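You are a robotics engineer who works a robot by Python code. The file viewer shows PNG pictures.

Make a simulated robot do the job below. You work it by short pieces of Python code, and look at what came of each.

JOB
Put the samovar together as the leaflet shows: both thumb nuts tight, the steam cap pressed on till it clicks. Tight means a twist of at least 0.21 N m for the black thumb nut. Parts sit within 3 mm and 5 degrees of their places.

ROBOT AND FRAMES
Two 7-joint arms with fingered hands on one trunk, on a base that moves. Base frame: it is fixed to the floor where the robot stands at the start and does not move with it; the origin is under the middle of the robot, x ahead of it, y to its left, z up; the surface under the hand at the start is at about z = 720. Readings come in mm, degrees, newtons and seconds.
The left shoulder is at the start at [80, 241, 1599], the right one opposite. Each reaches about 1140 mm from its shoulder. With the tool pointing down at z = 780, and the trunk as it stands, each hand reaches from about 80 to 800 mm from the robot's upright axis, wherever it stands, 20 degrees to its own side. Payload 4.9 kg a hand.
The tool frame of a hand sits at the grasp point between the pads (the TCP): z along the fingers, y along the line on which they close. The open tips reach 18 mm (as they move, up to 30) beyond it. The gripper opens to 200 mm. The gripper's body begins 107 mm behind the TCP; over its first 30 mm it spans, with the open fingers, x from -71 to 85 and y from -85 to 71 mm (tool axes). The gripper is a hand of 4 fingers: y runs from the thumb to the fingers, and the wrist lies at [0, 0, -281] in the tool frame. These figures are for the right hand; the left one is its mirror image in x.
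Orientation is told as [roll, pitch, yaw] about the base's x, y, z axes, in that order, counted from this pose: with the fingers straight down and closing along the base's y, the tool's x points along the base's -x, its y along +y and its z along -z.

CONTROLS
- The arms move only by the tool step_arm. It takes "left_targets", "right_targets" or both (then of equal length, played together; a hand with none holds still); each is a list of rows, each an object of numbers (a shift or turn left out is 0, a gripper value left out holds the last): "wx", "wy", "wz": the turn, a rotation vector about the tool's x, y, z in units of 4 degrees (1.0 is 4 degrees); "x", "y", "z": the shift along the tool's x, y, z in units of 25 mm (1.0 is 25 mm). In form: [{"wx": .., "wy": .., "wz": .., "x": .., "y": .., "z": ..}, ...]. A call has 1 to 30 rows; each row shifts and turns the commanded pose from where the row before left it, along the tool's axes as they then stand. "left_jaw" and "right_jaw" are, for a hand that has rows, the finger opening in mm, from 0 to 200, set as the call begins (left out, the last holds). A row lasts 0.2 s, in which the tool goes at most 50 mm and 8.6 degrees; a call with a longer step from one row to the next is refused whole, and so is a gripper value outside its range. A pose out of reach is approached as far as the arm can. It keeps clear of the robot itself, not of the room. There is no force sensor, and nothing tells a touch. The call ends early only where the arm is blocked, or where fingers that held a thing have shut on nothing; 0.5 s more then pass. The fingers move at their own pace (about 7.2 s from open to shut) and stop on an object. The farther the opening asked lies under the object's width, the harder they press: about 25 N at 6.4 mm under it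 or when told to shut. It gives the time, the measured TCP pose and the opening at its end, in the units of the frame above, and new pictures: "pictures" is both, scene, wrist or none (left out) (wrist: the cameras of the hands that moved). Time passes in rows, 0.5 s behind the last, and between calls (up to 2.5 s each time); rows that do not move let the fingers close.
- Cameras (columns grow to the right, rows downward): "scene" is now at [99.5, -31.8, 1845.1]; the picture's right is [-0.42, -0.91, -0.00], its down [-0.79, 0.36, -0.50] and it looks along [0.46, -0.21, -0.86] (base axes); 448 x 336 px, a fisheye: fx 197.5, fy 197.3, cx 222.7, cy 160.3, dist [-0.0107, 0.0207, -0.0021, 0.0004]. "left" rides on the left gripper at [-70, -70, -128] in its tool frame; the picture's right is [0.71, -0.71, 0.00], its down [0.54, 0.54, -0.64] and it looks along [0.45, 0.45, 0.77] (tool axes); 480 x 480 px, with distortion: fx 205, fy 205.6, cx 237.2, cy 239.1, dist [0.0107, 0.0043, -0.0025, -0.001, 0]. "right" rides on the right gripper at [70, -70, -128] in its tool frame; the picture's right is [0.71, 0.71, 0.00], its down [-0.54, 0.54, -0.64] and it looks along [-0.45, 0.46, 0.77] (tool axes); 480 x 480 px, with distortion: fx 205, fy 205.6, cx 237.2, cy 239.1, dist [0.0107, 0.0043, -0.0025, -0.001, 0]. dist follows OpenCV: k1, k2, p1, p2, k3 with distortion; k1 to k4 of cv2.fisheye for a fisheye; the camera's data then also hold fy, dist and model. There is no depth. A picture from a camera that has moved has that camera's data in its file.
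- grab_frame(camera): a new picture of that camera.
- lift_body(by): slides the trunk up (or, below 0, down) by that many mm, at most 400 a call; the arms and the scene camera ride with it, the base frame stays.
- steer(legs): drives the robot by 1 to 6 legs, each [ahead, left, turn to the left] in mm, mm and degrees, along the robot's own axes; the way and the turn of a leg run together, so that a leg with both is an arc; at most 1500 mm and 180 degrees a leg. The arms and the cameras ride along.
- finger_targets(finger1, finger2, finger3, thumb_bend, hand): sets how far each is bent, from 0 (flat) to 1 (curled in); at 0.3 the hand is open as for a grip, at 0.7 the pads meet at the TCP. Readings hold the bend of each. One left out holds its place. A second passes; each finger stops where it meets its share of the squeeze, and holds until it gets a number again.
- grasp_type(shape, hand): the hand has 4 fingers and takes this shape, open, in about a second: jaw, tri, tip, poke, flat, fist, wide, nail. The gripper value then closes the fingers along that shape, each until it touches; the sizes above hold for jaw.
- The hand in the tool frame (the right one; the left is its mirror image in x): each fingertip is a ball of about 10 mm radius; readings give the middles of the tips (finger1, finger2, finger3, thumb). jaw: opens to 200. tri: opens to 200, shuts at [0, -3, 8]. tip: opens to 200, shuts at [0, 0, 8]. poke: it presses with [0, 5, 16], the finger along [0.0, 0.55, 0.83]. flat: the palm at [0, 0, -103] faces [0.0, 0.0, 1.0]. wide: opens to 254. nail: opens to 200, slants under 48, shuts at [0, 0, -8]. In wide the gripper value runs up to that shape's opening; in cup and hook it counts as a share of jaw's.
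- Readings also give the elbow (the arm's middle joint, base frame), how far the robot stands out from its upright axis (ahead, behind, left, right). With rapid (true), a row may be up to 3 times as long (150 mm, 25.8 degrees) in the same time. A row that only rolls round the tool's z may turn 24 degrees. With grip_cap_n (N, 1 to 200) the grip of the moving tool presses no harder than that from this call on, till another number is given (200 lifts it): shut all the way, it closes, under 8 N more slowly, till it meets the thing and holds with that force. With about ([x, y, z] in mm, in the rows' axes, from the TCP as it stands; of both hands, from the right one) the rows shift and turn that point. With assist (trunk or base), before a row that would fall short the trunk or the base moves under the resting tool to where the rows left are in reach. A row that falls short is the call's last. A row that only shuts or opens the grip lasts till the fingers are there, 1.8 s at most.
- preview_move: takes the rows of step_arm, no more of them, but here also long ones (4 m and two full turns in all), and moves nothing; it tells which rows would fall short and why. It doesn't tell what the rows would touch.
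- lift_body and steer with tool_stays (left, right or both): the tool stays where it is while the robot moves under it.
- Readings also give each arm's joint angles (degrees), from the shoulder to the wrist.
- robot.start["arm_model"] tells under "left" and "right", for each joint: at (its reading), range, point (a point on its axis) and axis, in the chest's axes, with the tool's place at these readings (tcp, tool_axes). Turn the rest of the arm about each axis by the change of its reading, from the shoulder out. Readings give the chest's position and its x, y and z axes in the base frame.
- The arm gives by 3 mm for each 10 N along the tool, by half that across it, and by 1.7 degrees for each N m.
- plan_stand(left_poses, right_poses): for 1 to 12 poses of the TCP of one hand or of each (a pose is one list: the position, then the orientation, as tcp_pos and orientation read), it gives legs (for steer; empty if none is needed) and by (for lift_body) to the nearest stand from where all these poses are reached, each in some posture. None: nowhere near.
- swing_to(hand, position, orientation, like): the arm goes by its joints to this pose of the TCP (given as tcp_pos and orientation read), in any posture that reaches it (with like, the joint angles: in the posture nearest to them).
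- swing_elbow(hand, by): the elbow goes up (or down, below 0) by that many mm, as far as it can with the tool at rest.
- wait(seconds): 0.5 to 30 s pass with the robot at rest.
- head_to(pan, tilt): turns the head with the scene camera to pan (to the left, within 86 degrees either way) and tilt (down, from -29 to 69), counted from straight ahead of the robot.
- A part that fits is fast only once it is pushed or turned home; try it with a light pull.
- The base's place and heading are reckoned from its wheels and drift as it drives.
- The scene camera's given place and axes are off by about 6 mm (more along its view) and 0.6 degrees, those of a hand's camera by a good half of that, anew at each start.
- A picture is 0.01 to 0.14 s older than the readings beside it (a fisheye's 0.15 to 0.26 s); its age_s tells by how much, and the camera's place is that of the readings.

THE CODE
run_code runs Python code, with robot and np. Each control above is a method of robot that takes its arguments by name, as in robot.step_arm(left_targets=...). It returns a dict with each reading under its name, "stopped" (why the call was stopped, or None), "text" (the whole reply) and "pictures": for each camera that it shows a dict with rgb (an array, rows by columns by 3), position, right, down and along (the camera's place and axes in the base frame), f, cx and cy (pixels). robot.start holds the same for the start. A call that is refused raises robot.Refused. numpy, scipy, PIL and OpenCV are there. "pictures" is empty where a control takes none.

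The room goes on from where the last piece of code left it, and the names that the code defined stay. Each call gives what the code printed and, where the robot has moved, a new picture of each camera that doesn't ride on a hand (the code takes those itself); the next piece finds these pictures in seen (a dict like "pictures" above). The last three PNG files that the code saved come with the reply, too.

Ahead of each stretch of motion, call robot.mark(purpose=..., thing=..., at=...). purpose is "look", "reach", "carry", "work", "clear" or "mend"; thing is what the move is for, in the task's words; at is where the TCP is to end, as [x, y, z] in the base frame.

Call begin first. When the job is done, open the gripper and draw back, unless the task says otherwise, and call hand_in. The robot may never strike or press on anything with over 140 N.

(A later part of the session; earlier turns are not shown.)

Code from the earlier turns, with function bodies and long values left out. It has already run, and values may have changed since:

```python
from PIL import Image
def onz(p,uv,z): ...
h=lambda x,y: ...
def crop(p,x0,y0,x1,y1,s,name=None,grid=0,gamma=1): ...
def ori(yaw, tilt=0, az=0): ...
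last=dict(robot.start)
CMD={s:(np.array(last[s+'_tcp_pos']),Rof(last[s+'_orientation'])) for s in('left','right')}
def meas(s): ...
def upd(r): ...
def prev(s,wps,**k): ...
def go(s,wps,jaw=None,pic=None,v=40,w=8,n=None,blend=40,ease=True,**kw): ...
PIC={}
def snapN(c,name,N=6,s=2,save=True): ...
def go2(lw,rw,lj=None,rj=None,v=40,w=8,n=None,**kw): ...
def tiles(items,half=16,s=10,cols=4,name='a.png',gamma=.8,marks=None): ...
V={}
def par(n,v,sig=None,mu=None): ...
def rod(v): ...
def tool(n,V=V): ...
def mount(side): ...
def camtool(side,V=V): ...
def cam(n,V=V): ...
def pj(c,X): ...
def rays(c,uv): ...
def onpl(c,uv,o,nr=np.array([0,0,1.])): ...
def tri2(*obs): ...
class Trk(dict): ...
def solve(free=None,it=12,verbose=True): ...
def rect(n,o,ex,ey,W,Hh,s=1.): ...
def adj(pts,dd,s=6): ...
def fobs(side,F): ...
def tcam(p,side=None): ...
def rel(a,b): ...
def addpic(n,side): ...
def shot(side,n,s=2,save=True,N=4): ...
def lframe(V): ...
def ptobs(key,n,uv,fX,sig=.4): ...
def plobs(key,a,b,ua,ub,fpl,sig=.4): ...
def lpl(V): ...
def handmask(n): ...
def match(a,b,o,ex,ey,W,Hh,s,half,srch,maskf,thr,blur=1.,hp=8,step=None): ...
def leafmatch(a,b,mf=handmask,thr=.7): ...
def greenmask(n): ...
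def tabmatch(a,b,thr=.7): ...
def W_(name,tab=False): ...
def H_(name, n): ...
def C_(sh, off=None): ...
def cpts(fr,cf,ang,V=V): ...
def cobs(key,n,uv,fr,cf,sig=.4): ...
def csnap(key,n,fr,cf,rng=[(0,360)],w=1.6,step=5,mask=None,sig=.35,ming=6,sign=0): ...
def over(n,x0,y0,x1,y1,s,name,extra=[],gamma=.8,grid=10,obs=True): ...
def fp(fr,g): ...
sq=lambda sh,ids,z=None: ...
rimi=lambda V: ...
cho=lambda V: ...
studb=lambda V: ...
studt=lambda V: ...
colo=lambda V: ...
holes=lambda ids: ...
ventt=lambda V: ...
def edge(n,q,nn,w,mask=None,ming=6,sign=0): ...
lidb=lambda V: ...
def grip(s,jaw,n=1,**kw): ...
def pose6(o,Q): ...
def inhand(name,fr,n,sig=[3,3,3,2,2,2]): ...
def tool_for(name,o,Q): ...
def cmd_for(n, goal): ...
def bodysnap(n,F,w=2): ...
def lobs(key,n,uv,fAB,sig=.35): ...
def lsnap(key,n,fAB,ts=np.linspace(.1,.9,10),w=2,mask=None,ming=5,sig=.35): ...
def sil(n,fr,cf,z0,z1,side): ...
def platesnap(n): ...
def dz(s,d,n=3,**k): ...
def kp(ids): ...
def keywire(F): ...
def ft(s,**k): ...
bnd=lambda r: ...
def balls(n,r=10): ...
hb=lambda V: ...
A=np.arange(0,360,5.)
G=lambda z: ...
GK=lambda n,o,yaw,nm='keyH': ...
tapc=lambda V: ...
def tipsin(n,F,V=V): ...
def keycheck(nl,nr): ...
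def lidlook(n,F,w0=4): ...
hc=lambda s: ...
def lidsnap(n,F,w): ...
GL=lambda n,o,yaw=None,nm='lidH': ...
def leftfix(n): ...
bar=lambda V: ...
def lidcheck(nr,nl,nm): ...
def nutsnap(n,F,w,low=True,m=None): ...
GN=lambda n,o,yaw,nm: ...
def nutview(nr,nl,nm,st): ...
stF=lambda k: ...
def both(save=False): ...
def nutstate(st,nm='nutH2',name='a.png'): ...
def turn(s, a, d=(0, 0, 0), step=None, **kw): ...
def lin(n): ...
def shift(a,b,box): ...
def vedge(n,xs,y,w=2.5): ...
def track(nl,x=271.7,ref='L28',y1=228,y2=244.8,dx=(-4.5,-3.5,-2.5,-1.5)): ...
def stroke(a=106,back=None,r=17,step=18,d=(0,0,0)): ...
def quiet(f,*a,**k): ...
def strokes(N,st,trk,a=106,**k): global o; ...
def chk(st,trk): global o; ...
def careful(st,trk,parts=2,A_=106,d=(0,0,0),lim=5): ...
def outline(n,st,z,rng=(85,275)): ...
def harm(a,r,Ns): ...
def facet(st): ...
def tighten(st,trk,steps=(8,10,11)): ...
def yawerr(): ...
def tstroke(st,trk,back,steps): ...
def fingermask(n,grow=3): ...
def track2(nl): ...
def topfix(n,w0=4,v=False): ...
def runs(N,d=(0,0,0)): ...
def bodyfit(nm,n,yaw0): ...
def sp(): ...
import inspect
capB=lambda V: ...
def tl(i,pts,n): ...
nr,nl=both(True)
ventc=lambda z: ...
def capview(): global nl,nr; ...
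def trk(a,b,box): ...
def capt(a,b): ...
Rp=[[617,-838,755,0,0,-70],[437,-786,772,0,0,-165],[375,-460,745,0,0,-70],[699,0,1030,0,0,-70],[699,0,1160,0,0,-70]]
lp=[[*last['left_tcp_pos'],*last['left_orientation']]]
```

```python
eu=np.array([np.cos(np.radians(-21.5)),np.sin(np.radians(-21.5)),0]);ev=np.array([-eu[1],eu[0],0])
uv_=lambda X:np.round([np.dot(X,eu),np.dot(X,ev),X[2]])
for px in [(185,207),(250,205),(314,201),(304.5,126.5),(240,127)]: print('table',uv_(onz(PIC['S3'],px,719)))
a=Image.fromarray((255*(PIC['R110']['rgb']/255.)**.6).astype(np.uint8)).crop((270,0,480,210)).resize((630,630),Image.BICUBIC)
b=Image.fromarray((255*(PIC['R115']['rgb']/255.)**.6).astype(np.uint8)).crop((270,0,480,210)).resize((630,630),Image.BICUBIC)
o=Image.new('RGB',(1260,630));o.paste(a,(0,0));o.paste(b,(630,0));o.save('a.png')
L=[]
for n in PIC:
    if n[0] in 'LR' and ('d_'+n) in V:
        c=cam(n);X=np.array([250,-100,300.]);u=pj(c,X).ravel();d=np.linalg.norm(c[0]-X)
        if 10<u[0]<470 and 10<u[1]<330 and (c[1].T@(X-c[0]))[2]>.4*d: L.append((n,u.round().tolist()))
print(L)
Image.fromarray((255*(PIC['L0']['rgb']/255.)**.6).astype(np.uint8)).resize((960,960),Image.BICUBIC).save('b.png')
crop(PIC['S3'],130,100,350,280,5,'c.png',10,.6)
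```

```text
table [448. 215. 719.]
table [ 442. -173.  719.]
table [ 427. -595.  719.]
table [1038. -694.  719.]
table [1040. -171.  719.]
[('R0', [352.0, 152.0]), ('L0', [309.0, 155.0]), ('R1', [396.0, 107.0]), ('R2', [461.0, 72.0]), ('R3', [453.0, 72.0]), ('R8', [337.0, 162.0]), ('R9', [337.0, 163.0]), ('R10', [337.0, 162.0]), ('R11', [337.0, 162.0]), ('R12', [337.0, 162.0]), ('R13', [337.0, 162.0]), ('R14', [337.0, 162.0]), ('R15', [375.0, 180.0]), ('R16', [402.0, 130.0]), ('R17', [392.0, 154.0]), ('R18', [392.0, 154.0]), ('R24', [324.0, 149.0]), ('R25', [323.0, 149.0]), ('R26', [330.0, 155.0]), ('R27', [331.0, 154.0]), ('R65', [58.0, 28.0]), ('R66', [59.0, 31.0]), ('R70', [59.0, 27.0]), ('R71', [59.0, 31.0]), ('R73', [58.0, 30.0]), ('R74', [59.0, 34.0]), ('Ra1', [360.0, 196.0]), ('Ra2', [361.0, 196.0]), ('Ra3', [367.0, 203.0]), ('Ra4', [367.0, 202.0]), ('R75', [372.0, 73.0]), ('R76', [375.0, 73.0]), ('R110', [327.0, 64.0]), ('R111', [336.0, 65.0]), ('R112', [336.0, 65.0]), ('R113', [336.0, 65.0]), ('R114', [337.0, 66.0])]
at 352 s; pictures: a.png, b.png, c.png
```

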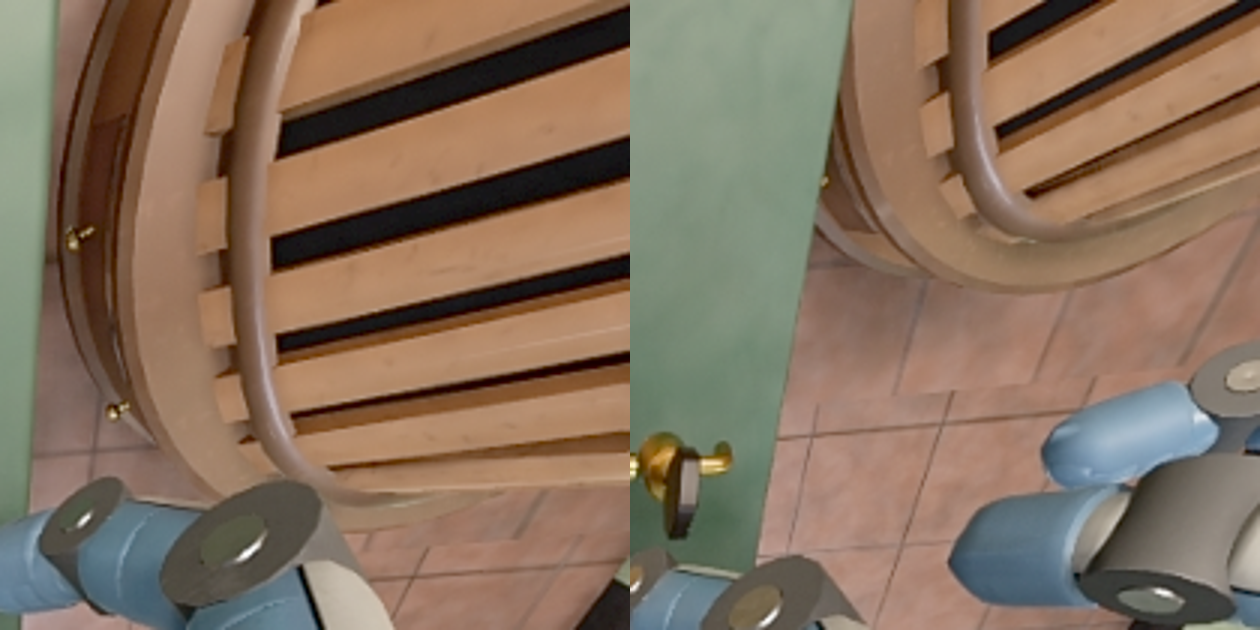

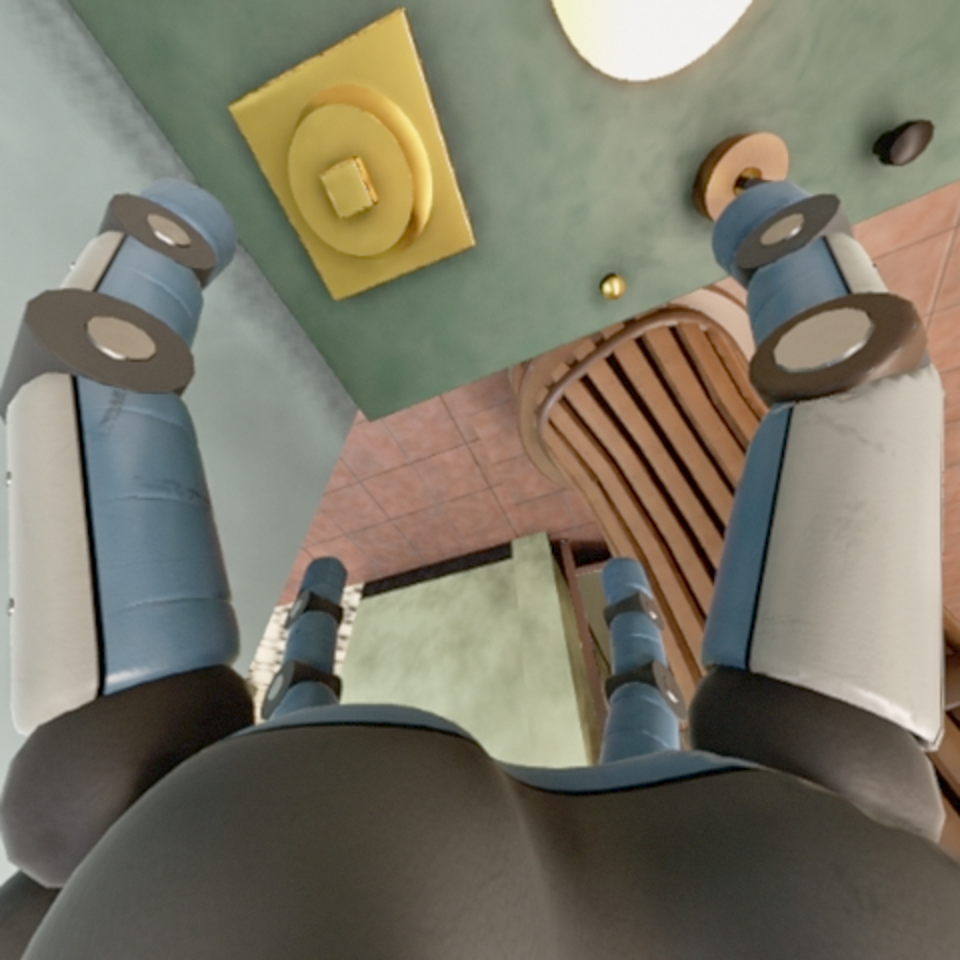

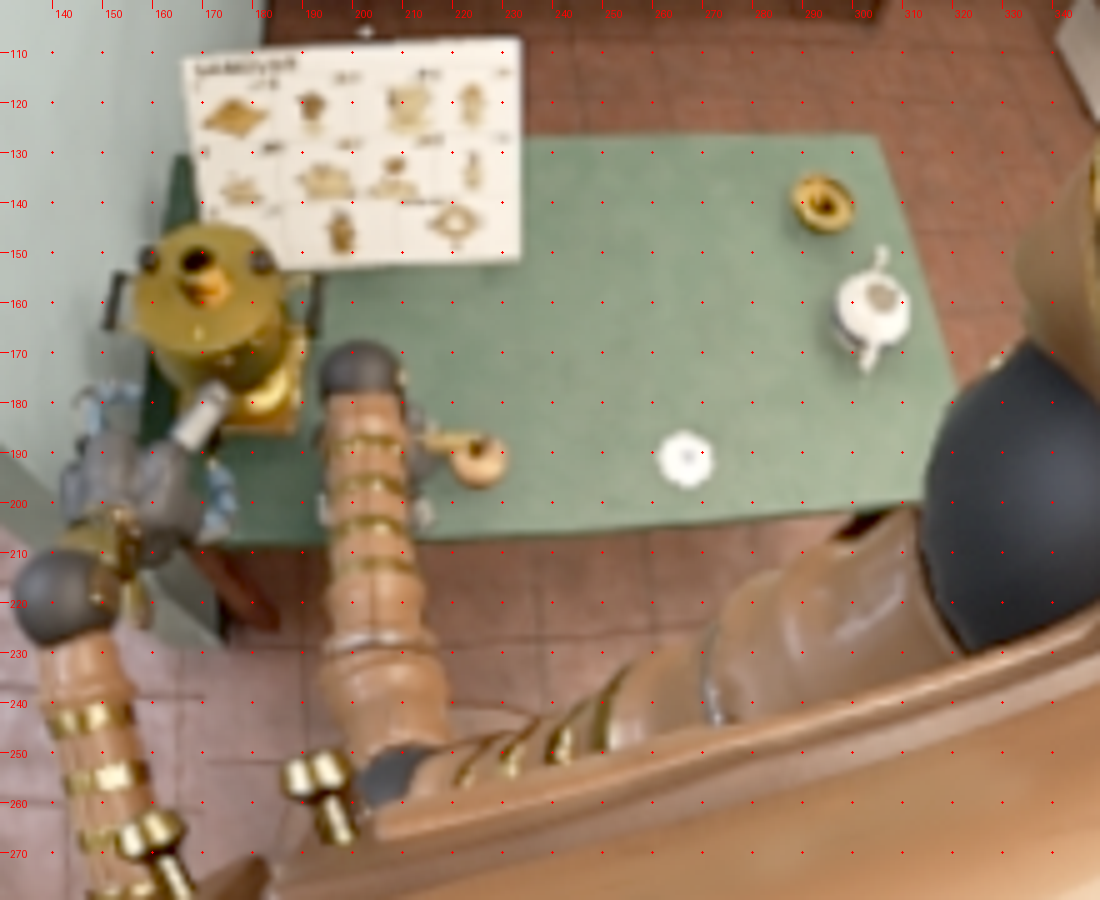

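```python
robot.mark(purpose='clear',thing='steam cap',at=[645,10,1055])
grip('right',30)
p0=CMD['right'][0]
go('right',[(p0+[-2,1,45],None),(np.array([645,10,1055.]),None)],blend=15)
nr,nl=both(True);print(nr,nl)
over(nl,190,190,290,270,10,'b.png',[],gamma=.6,obs=False)
u=pj(cam(nr),np.array([646,22,968.])).ravel().round().astype(int)
over(nr,u[0]-30,u[1]-30,u[0]+30,u[1]+30,12,'a.png',[],gamma=.7)
```

```text
right t 353.1 pos [648.2  21.7 980.7] ori [0.1, 0.0, 19.5] err [-0.9 -1.9  3.1] [ 0.09  0.03 -0.2 ] w 30.3 stop None
   q [-69.8, 48.2, 84.5, 81.0, -47.7, -88.0, -119.3] tips [[24.6, 0.2, 8.1], [-0.2, 25.0, 7.8], [-24.7, -0.3, 7.5], [0.6, -24.5, 7.5]] chest [4.6, 2.0, 1599.5]
right t 354.3 pos [ 643.4    9.2 1058.8] ori [0.2, -0.1, 19.5] err [-1.6 -0.8  3.8] [ 0.22 -0.03 -0.2 ] w 30.2 stop None
   q [-71.3, 51.4, 82.8, 90.6, -50.9, -95.8, -124.1] tips [[24.6, 0.2, 8.1], [-0.4, 24.3, 8.0], [-24.7, -0.3, 7.5], [0.3, -25.8, 8.3]] chest [3.8, 1.8, 1599.2]
R128 L124
at 354 s; pictures: scene, R128.png, b.png, a.png
```

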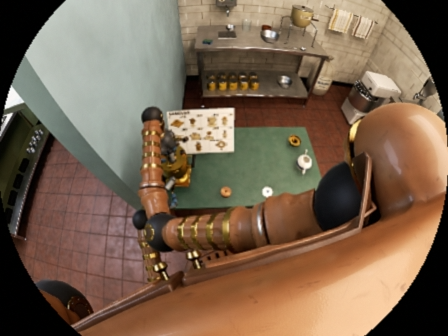

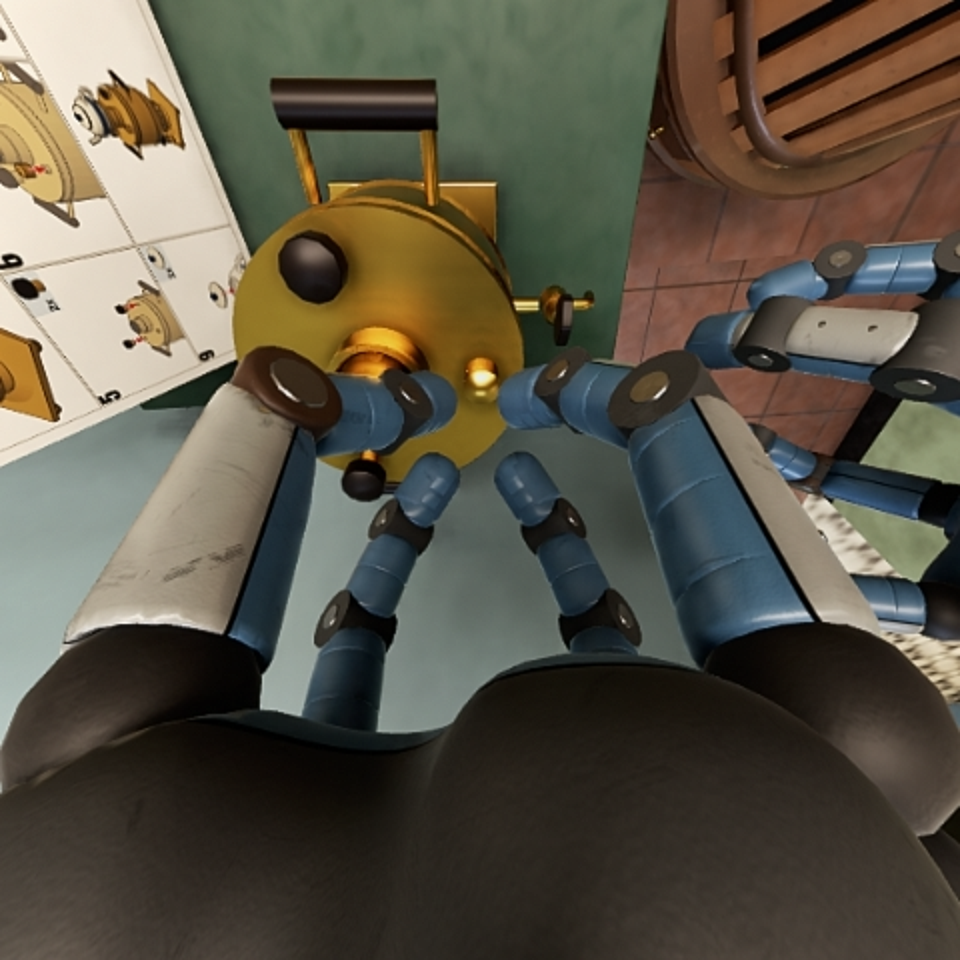

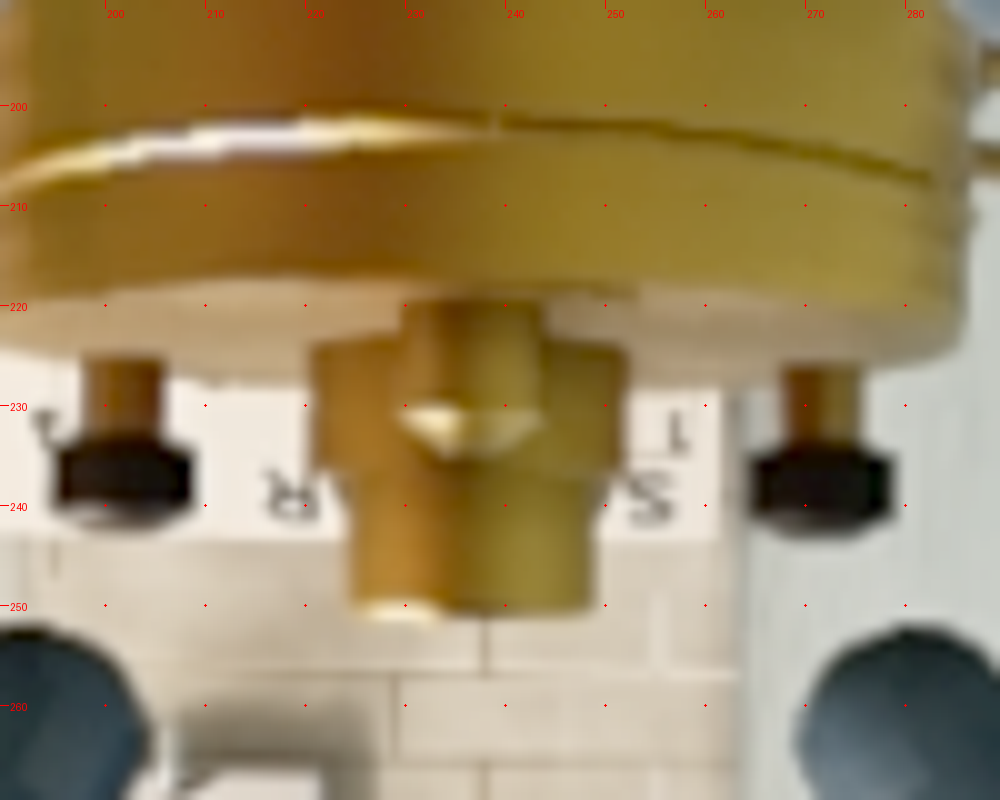

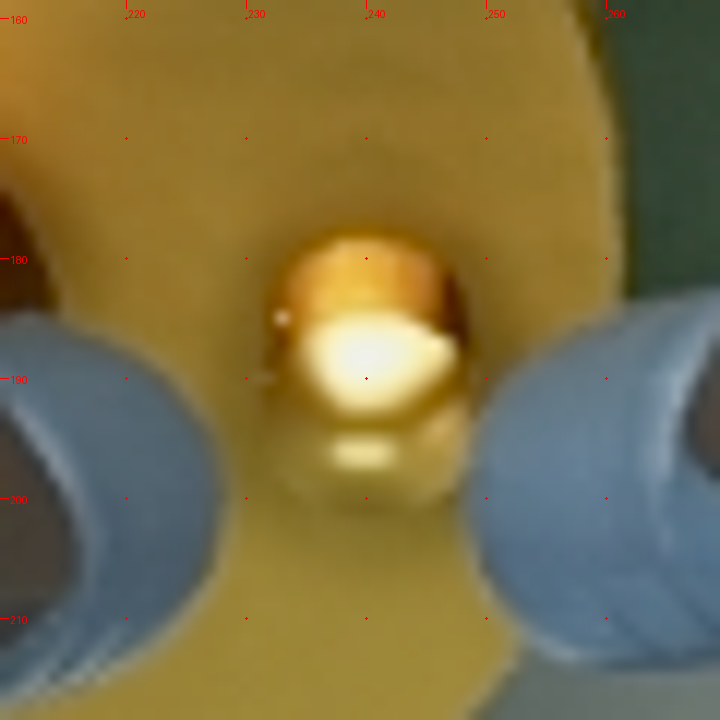

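```python
robot.mark(purpose='reach',thing='crown',at=[617,-838,760])
r=upd(robot.steer(legs=[[55,-201,10]],tool_stays='left'));print(r['text'])
CMDold=dict(CMD)
for s in('left','right'): CMD[s]=meas(s)
snapN('scene','S4')
nr,nl=both(True);print(nr,nl,V['d_'+nl]);capt('L124',nl)
```

```text
time_s: 359.1
left_tcp_pos: [526.0, 75.8, 988.8]
left_orientation: [37.8, 30.9, -149.1]
left_gripper_width: 96.0
left_shape: jaw
left_bend: [0.51, 0.51, 0.51, 0.51]
left_fingertips: [[-56.5, 0.7, 8.3], [0.5, 57.1, 8.0], [57.4, -0.4, 7.8], [0.5, -56.5, 8.0]]
left_joint angles: [0.1, -26.9, 9.7, 122.3, 39.2, -62.3, -95.2]
left_elbow: [-55.0, 30.9, 1183.1]
right_tcp_pos: [703.3, -79.7, 1056.7]
right_orientation: [0.1, 0.0, 29.3]
right_gripper_width: 30.2
right_shape: jaw
right_bend: [0.64, 0.64, 0.64, 0.64]
right_fingertips: [[24.6, 0.2, 8.1], [-0.4, 24.3, 8.0], [-24.7, -0.3, 7.5], [0.3, -25.8, 8.3]]
right_joint angles: [-71.2, 51.4, 82.8, 90.5, -51.0, -95.9, -124.1]
right_elbow: [284.8, -79.5, 1322.4]
trunk travel left (down, up): [-617.0, 223.0]
robot x, y, heading: [69.7, -199.9, 9.8]
stands out: [721.0, 300.0, 376.0, 344.0]
chest position: [75.5, -196.0, 1598.5]
chest axes: [[0.9854, 0.17, -0.0025], [-0.17, 0.9854, -0.0016], [0.0022, 0.002, 1.0]]
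head pan, tilt: [-24.5, 59.5]
R129 L125 [ 0.09  2.48 -0.67  0.11  0.04  0.13]
L125 {'cap': (array([ 1.1, -0.3]), 0.97), 'finger': (array([0.6, 0.2]), 0.95), 'rim': (array([2., 0.]), 0.98), 'plate': (array([1.5, 0.1]), 0.99)}
at 359 s; pictures: scene, S4.png, R129.png
```

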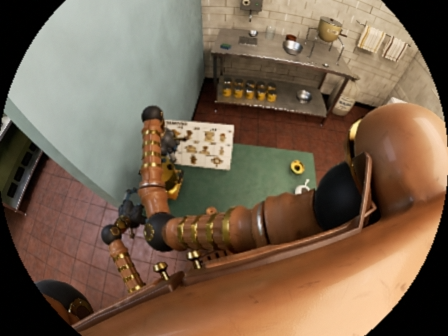

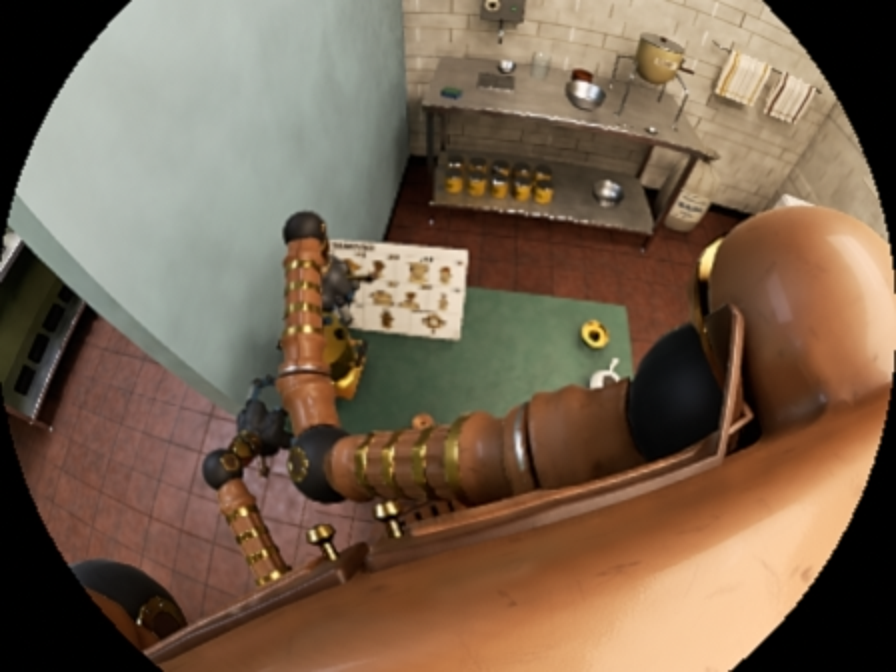

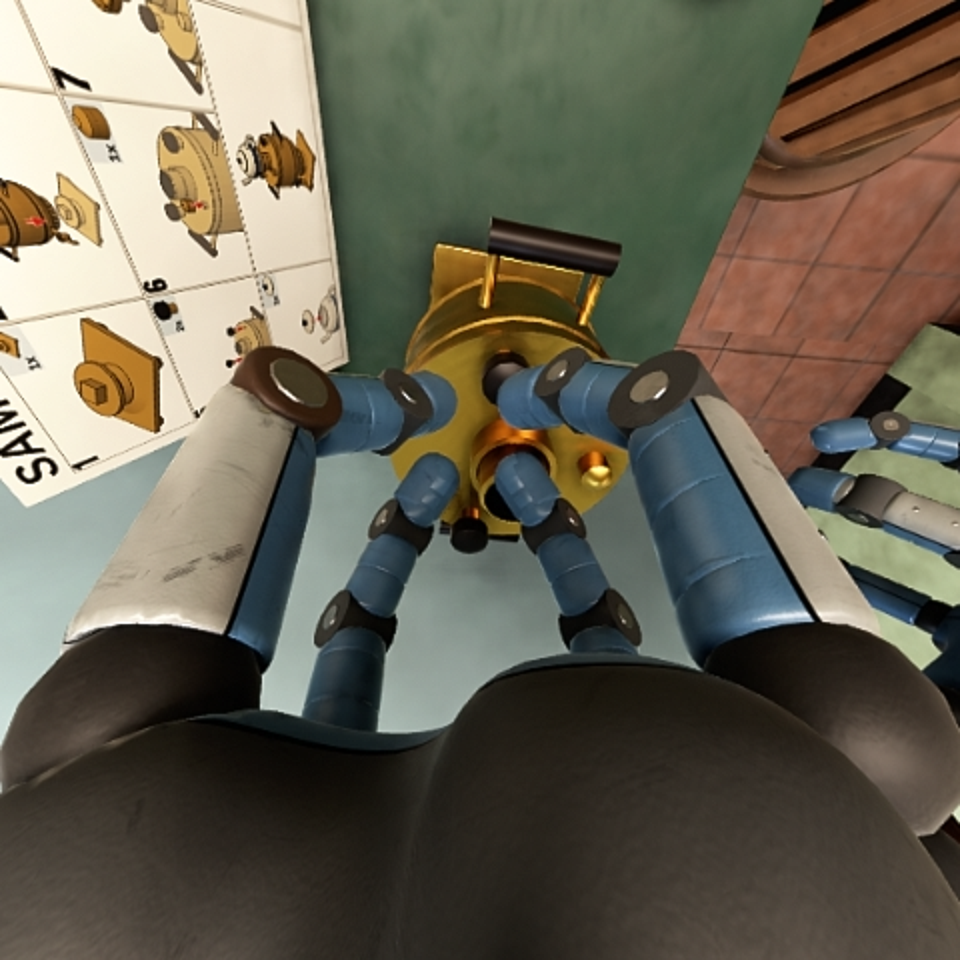

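```python
print(onz(PIC['S4'],(297,166.5),760))
wps=[(np.array([650,-450,1045.]),ori(-65)),(np.array([612,-830,940.]),ori(-160)),(np.array([612,-832,900.]),ori(-160))]
t=prev('right',wps+[(np.array([615,-836,755.]),None)],v=48)['text'];print(t[:300])
if 'every row' in t:
    r=go('right',wps,jaw=130,v=45)
    nr,nl=both(True);print(nr,nl)
```

```text
[ 617.17 -832.15  760.  ]
29 every row is in reach
right fingertips at the last pose, as now bent (base frame): [[640.0, -827.0, 748.0], [625.0, -859.0, 748.0], [593.0, -845.0, 748.0], [608.0, -813.0, 748.0]]
every row is in reach
right fingertips at the last pose, as now bent (base frame): [[640.0, -827.0, 748.0], [625.0, -859.0, 748.0], [593.0, -845.0, 748.0], [608.0, -813.0, 748.0]]
right t 365.3 pos [ 612.8 -832.8  901.7] ori [0.0, 0.1, -160.0] err [ 0.8 -0.8  1.7] [ 0.03 -0.09  0.  ] w 128.5 stop None
   q [7.6, 54.7, 103.9, 78.7, -55.9, -72.2, -16.5] tips [[73.5, 0.4, 8.3], [0.5, 74.7, 7.7], [-74.7, 0.1, 7.7], [0.2, -73.8, 8.1]] chest [76.1, -200.5, 1598.8]
R130 L126
at 365 s; pictures: scene, R130.png
```

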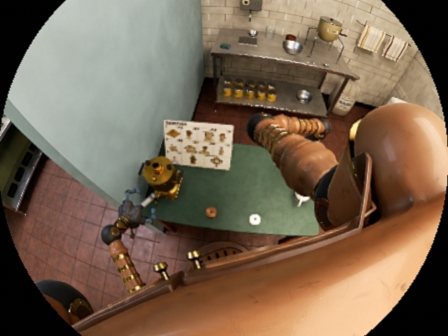

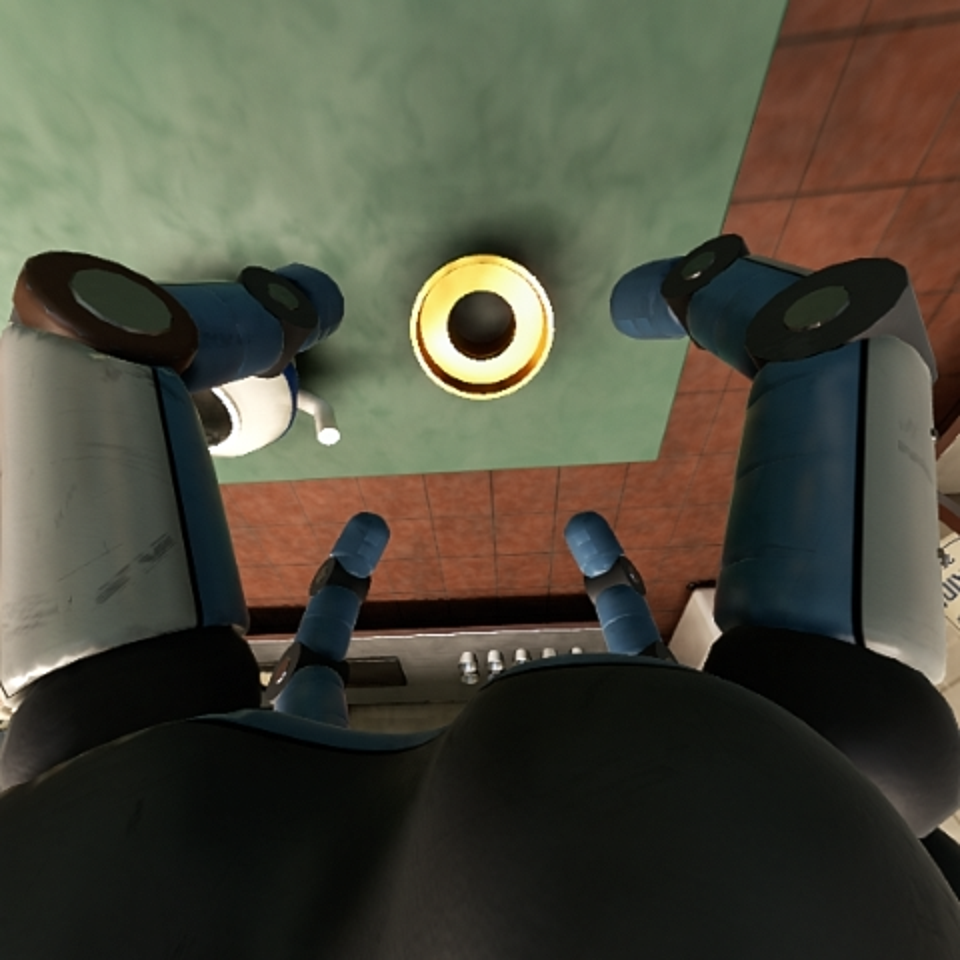

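```python
snapN('scene','S5',save=False) if 'save' in inspect.signature(snapN).parameters else None
over(nr,195,115,290,210,10,'a.png',[],gamma=1.)
L=[(PIC[n],pj(cam(n),np.array([617,-835,740.])).ravel()) for n in('L9','L12','L7','R1')]
print([l[1] for l in L]);tiles(L,half=20,s=8,name='b.png')
```

```text
[array([265.41, 265.33]), array([266.12, 266.49]), array([278.18, 267.27]), array([50.95, 11.41])]
at 365 s; pictures: a.png, b.png
```

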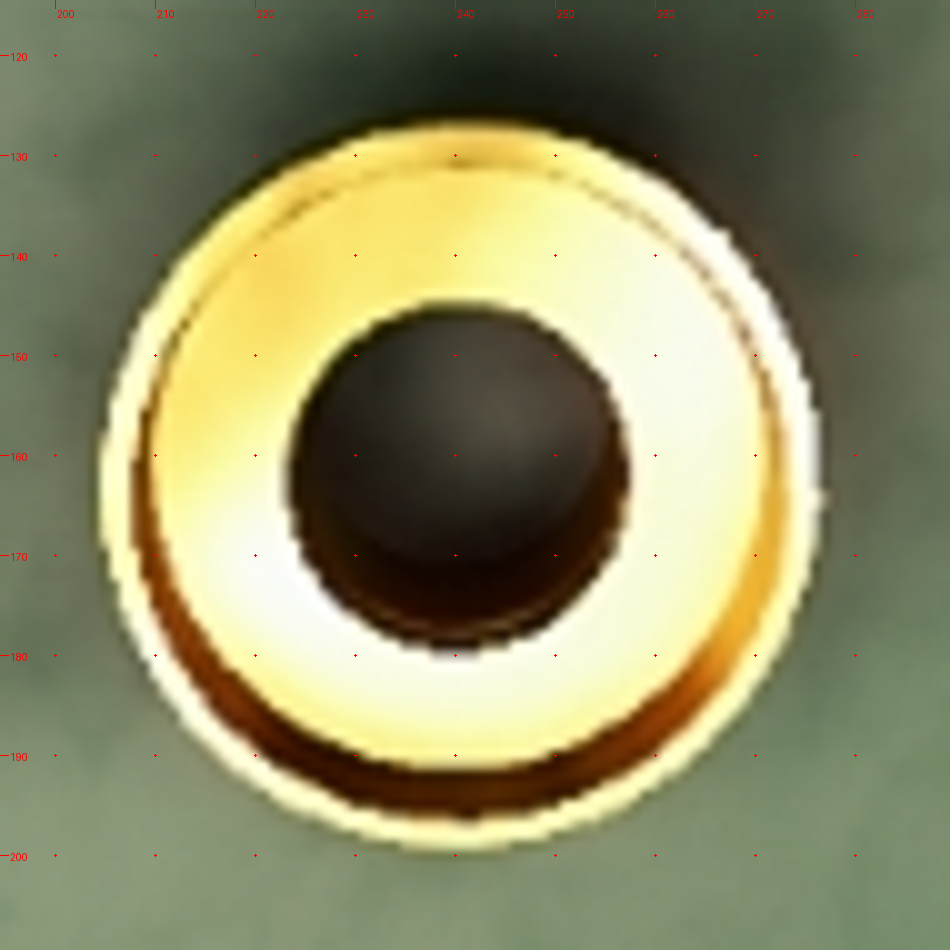

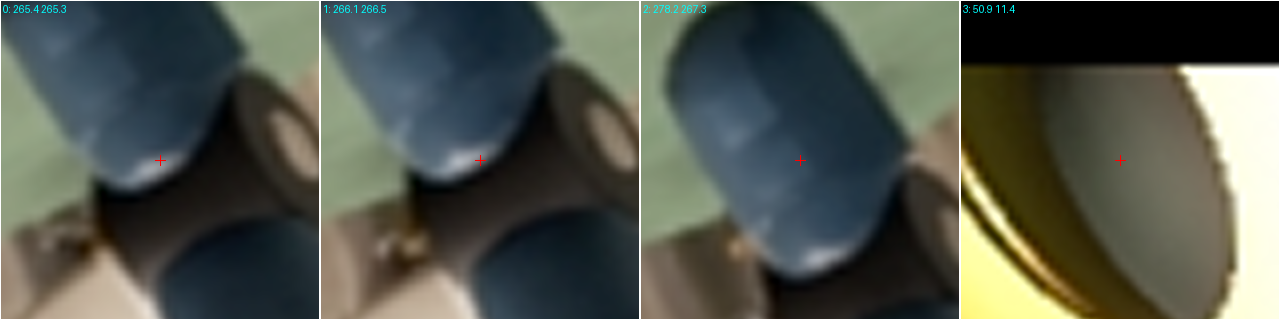

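```python
par('cr0',[617,-835,0],[30,30,.01]);FR0=W_('cr0')
par('crs',[46,42,23,42,26],[5,5,2,10,10]) # ro, ri, bore, ztop, zfloor
crO=lambda V:(np.array([0,0,V['crs'][3]]),V['crs'][0]);crI=lambda V:(np.array([0,0,V['crs'][3]]),V['crs'][1])
crF=lambda V:(np.array([0,0,V['crs'][4]]),V['crs'][1]);crH=lambda V:(np.array([0,0,V['crs'][4]]),V['crs'][2]);crB=lambda V:(np.array([0,0,0.]),V['crs'][2])
P=lambda pts,x0=195,y0=115,s=10:[(x0+x/s-.5,y0+y/s-.5) for x,y in pts]
n=nr
cobs('crO',n,P([(460,120),(100,490),(822,480),(460,852),(200,238),(720,230),(215,750),(715,745)]),FR0,crO)
cobs('crI',n,P([(460,160),(132,490),(790,480),(460,822)]),FR0,crI)
cobs('crF',n,P([(152,460),(460,771),(765,460),(245,680),(680,675)]),FR0,crF)
cobs('crH',n,P([(458,301),(287,480),(630,480),(455,656)]),FR0,crH)
cobs('crB',n,P([(590,475),(560,515),(350,515),(460,560)]),FR0,crB,sig=1)
solve(['cr0','crs'])
def crfit(n,F,free,ws=(1.5,1.),v=True):
    m=fingermask(n)
    for w in ws:
        csnap('crO',n,F,crO,[(70,290)],w=w,mask=m);csnap('crI',n,F,crI,[(100,260)],w=w,mask=m);csnap('crF',n,F,crF,[(100,260)],w=w,mask=m);csnap('crH',n,F,crH,w=w,mask=m)
        solve(free,verbose=v and w==ws[-1])
crfit(n,FR0,['cr0','crs'])
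c=cmd_for(n,(np.array([*V['cr0'][:2],719+V['crs'][3]+18+25]),ori(-160)));print(c[0])
if abs(V['crs'][3]-42)<15:
    r=go('right',[c],jaw=120)
    nr,nl=both(True);print(nr,nl)
    over(nr,180,125,300,245,8,'a.png',[cpts(FR0,f,A) for f in(crO,crI,crF,crH,crB)],gamma=1.)
```

```text
cr0 [ 615.44 -837.8     0.  ] +- [0.34 0.75 0.01]
crs [46.33 41.87 23.19 48.11 32.64] +- [0.41 0.4  0.28 2.19 2.35]
{'crO@R130': 0.19, 'crI@R130': 0.33, 'crF@R130': 0.42, 'crH@R130': 0.35, 'crB@R130': 0.21}
cr0 [ 615.3  -837.65   -0.  ] +- [0.31 0.72 0.01]
crs [45.19 41.21 23.35 49.99 33.24] +- [0.43 0.39 0.21 2.1  2.21]
{'crO@R130': 0.26, 'crI@R130': 0.21, 'crF@R130': 0.16, 'crH@R130': 0.19, 'crB@R130': 0.26}
[ 614.47 -836.94  810.27]
right t 366.6 pos [ 615.6 -837.   810.6] ori [-0.3, 0.1, -160.0] err [ 1.1 -0.1  0.3] [ 0.33 -0.11  0.  ] w 120.0 stop None
   q [14.6, 49.7, 103.5, 62.4, -56.4, -62.9, -10.6] tips [[68.8, 0.1, 8.1], [-0.4, 69.6, 8.0], [-70.4, 0.1, 7.8], [0.0, -70.1, 8.7]] chest [76.0, -200.8, 1598.8]
R131 L127
at 367 s; pictures: scene, R131.png, a.png
```

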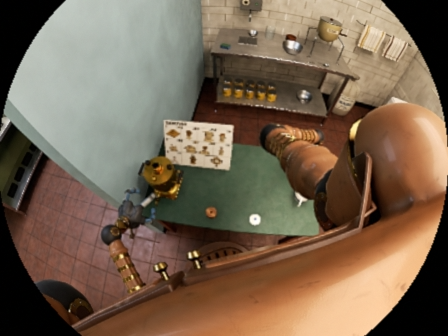

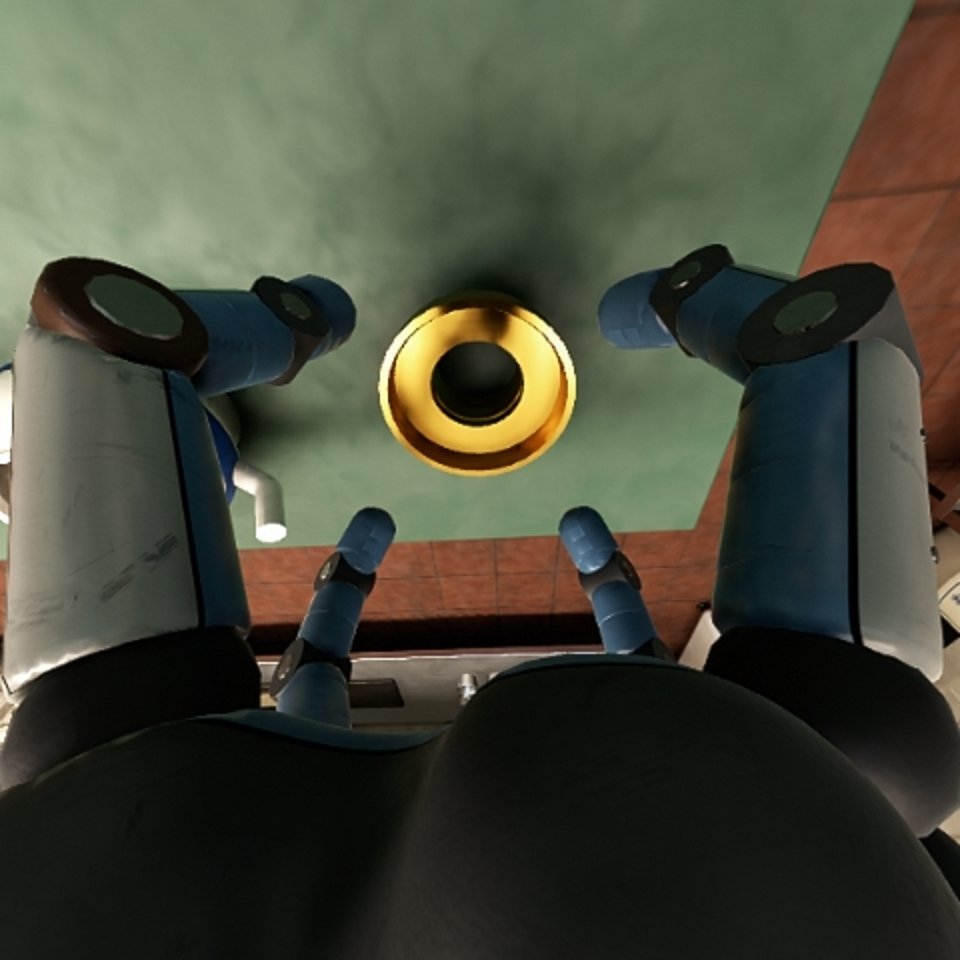

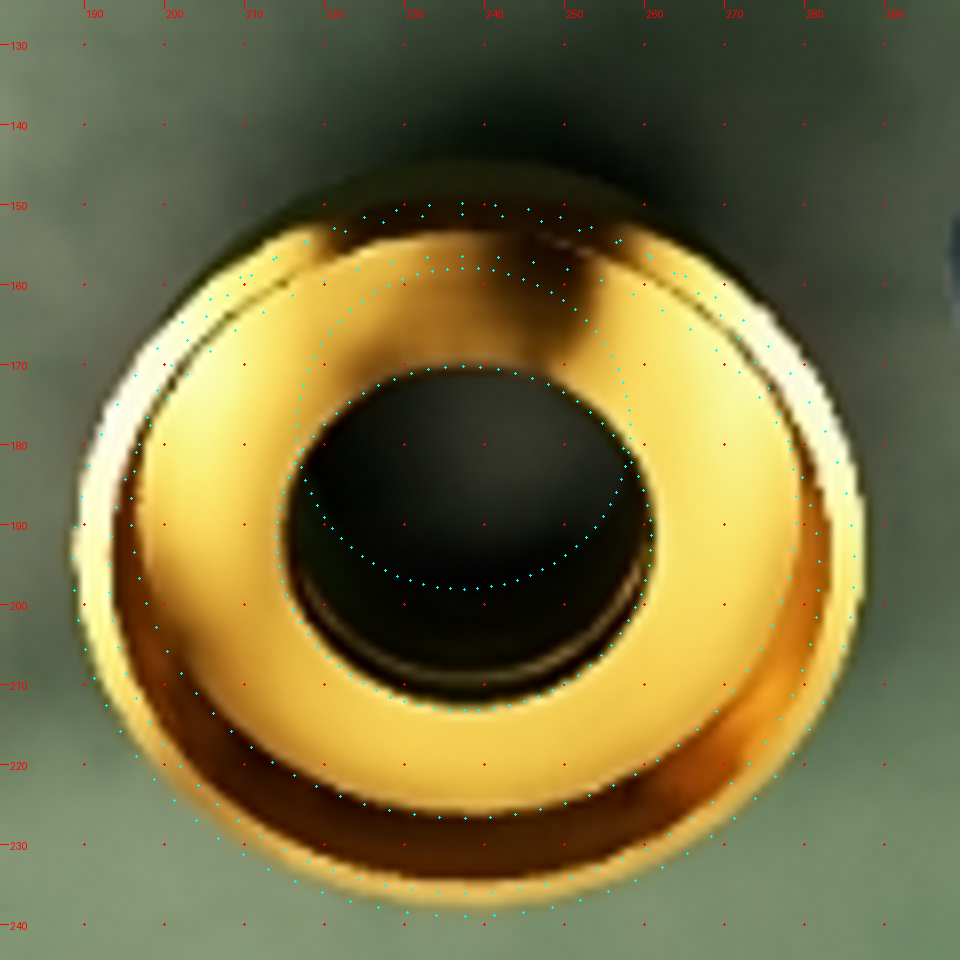

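```python
n=nr;P2=lambda pts:P(pts,180,125,8)
cobs('crO',n,P2([(72,545),(866,540),(470,909),(200,290),(745,292),(180,790),(765,785)]),FR0,crO)
cobs('crI',n,P2([(113,545),(832,550),(470,880),(420,233),(235,315),(705,308)]),FR0,crI)
cobs('crF',n,P2([(470,815),(143,500),(797,500),(250,725),(700,718)]),FR0,crF)
cobs('crH',n,P2([(465,365),(284,535),(652,535),(470,708)]),FR0,crH)
par('crl',[28],10);crL=lambda V:(np.array([0,0,V['crl'][0]]),V['crs'][0])
cobs('crL',n,P2([(465,157),(350,177),(580,177),(250,230),(680,228)]),FR0,crL)
fr=['cr0','crs','crl','d_R130','d_R131']
solve(fr,verbose=False);crfit(n,FR0,fr,v=False);crfit('R130',FR0,fr)
print(V['d_R130'],V['d_R131'])
over(nr,180,125,300,245,8,'a.png',[cpts(FR0,f,A) for f in(crB,)],gamma=.6)
print('spout tip',tri2(('R130',h(329,436)),('R131',h(271,533))))
```

```text
cr0 [ 615.39 -838.26   -0.  ] +- [0.55 0.85 0.01]
crs [45.48 41.54 23.6  47.72 31.36] +- [0.4  0.36 0.21 1.74 1.87]
crl [31.9] +- [2.26]
{'crO@R130': 0.25, 'crI@R130': 0.24, 'crF@R130': 0.23, 'crH@R130': 0.17, 'crB@R130': 0.72, 'crO@R131': 0.43, 'crI@R131': 0.32, 'crF@R131': 0.26, 'crH@R131': 0.29, 'crL@R131': 0.36}
[ 0.32  0.05 -0.19 -0.01 -0.01  0.  ] [-0.32 -0.07  0.27 -0.02  0.03 -0.  ]
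spout tip (array([ 499.5, -844.3,  799.6]), [0.0, 0.0])
at 367 s; pictures: a.png
```

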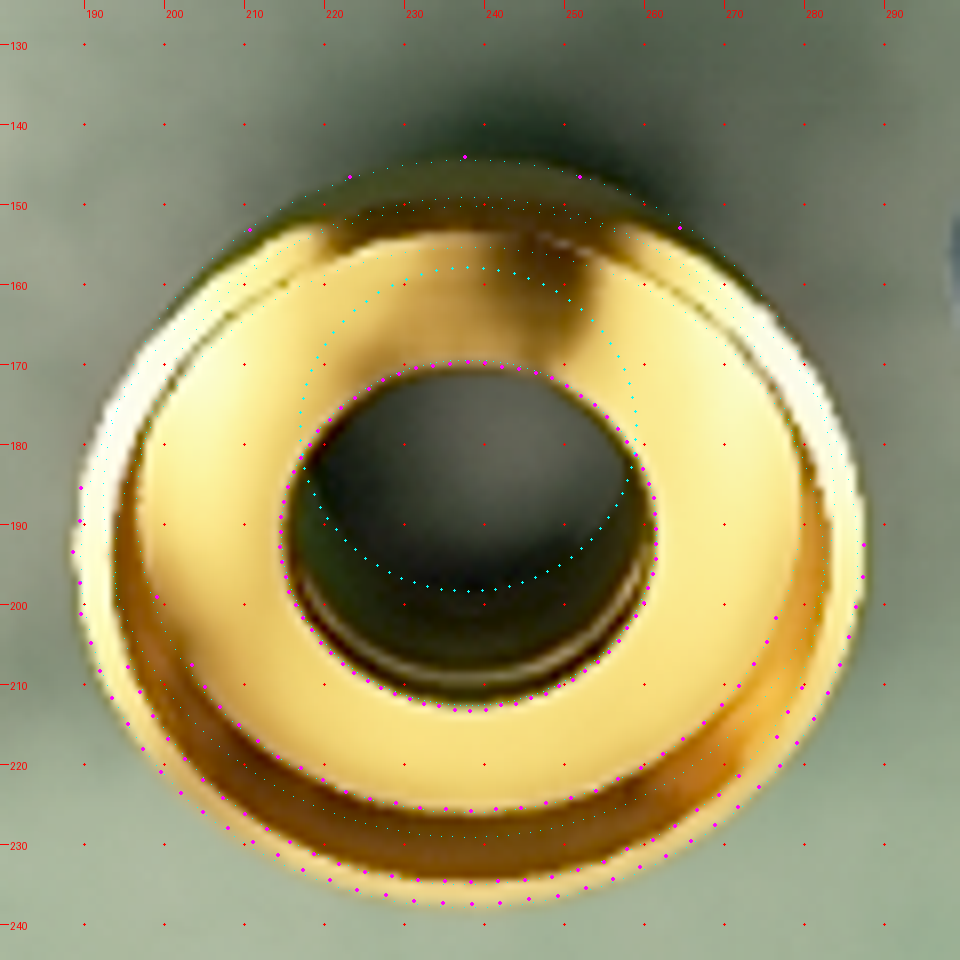

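```python
c=cmd_for(nr,(np.array([*V['cr0'][:2],719+39+8]),ori(-160)));print(c[0])
r=go('right',[c],jaw=106,n=3)
nr,nl=both(False);print(nr,nl)
fr=['cr0','crs','crl','d_R130','d_R131','d_'+nr]
crfit(nr,FR0,fr,ws=(2.5,1.5,1.));print(tipsin(nr,FR0),V['d_'+nr])
over(nr,150,130,330,300,5,'a.png',[cpts(FR0,f,A) for f in(crL,)],gamma=.8)
```

```text
[ 614.47 -838.18  765.17]
right t 367.6 pos [ 615.3 -837.2  765.5] ori [-0.3, 0.1, -160.0] err [0.8 1.  0.3] [ 0.54  0.01 -0.03] w 105.2 stop None
   q [20.0, 46.6, 100.7, 51.9, -57.2, -58.1, -6.0] tips [[62.3, 0.3, 7.6], [-0.7, 63.3, 8.1], [-61.9, 0.0, 8.4], [0.7, -62.6, 8.0]] chest [75.8, -200.9, 1598.8]
R132 L128
cr0 [ 615.34 -838.06   -0.  ] +- [0.44 0.69 0.01]
crs [45.55 41.56 23.63 47.56 31.66] +- [0.32 0.3  0.17 1.23 1.34]
crl [32.54] +- [1.69]
{'crO@R130': 0.22, 'crI@R130': 0.28, 'crF@R130': 0.29, 'crH@R130': 0.17, 'crB@R130': 0.71, 'crO@R131': 0.37, 'crI@R131': 0.36, 'crF@R131': 0.34, 'crH@R131': 0.24, 'crL@R131': 0.38, 'crO@R132': 0.47, 'crI@R132': 0.25, 'crF@R132': 0.29, 'crH@R132': 0.35}
[[ 58.48  20.82  38.87]
 [ 20.82 -59.93  38.2 ]
 [-58.34 -21.37  38.21]
 [-20.92  58.86  38.77]] [ 0.14 -0.2   0.05 -0.03  0.02 -0.  ]
at 368 s; pictures: scene, a.png
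```

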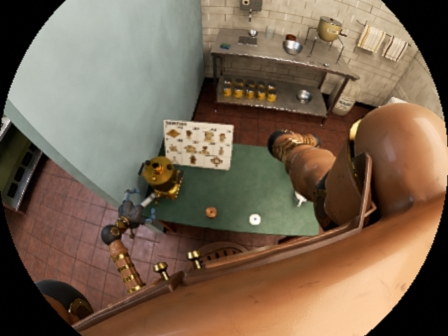

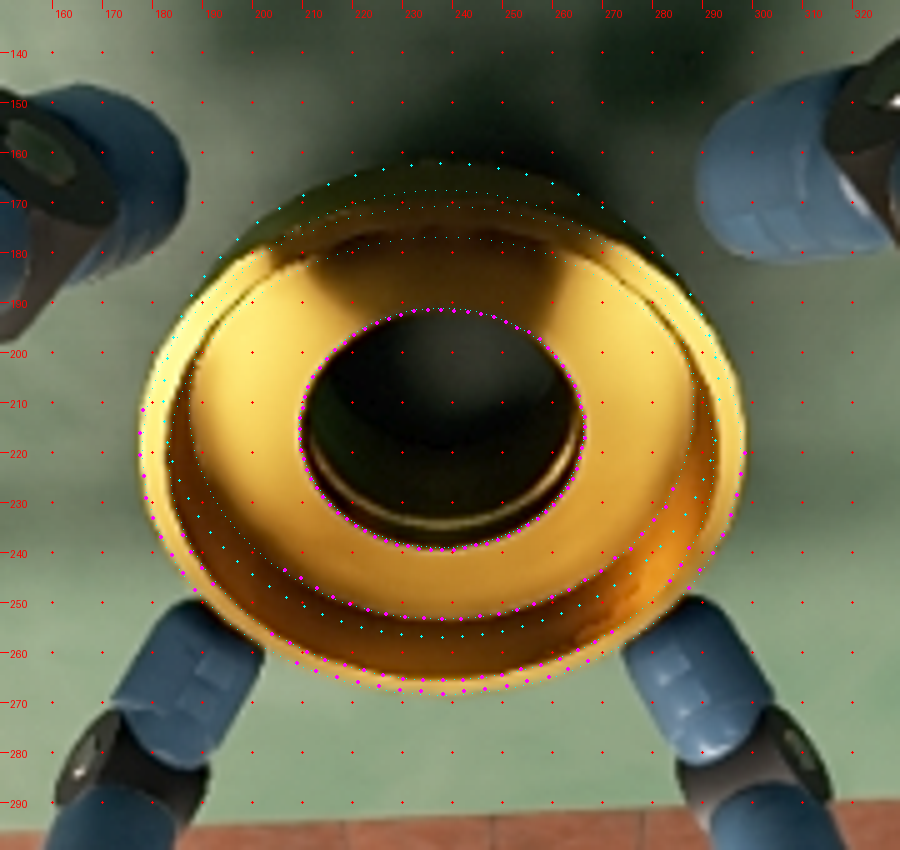

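```python
r=grip('right',0,grip_cap_n=15)
nr,nl=both(False);print(nr,nl)
inhand('crH',FR0,nr);crfit(nr,H_('crH',nr),['crH'],ws=(2.5,1.5,1.))
over(nr,150,130,330,300,5,'a.png',[],gamma=.8)
p0=CMD['right'][0]
wps=[(p0+[0,5,140],None),(np.array([645,-480,1075.]),ori(-160)),(np.array([699,-3,1090.]),ori(-160)),(np.array([699,-3,1068.]),ori(-160))]
print(prev('right',wps+[(np.array([699,-3,1020.]),None)],blend=25)['text'][:400])
```

```text
right t 369.1 pos [ 615.3 -837.2  765.1] ori [-0.2, 0.1, -160.0] err [ 0.8  1.  -0.1] [ 0.44 -0.03 -0.03] w 86.3 stop None
   q [19.9, 46.5, 100.8, 52.0, -57.1, -58.0, -6.2] tips [[51.8, -1.3, 9.3], [1.1, 52.9, 7.7], [-51.9, -0.5, 8.3], [0.3, -52.3, 8.4]] chest [76.0, -201.0, 1598.7]
R133 L129
crH [ -0.73  -0.79 -45.27  -0.02   1.04 159.99] +- [0.26 0.25 0.28 0.35 0.36 1.97]
{'crO@R133': 0.37, 'crI@R133': 0.2, 'crF@R133': 0.3, 'crH@R133': 0.31}
29 every row is in reach
right fingertips at the last pose, as now bent (base frame): [[748.0, 15.0, 1014.0], [718.0, -52.0, 1014.0], [651.0, -21.0, 1013.0], [682.0, 45.0, 1014.0]]
every row is in reach
right fingertips at the last pose, as now bent (base frame): [[748.0, 15.0, 1014.0], [718.0, -52.0, 1014.0], [651.0, -21.0, 1013.0], [682.0, 45.0, 1014.0]]
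at 369 s; pictures: scene, a.png
```

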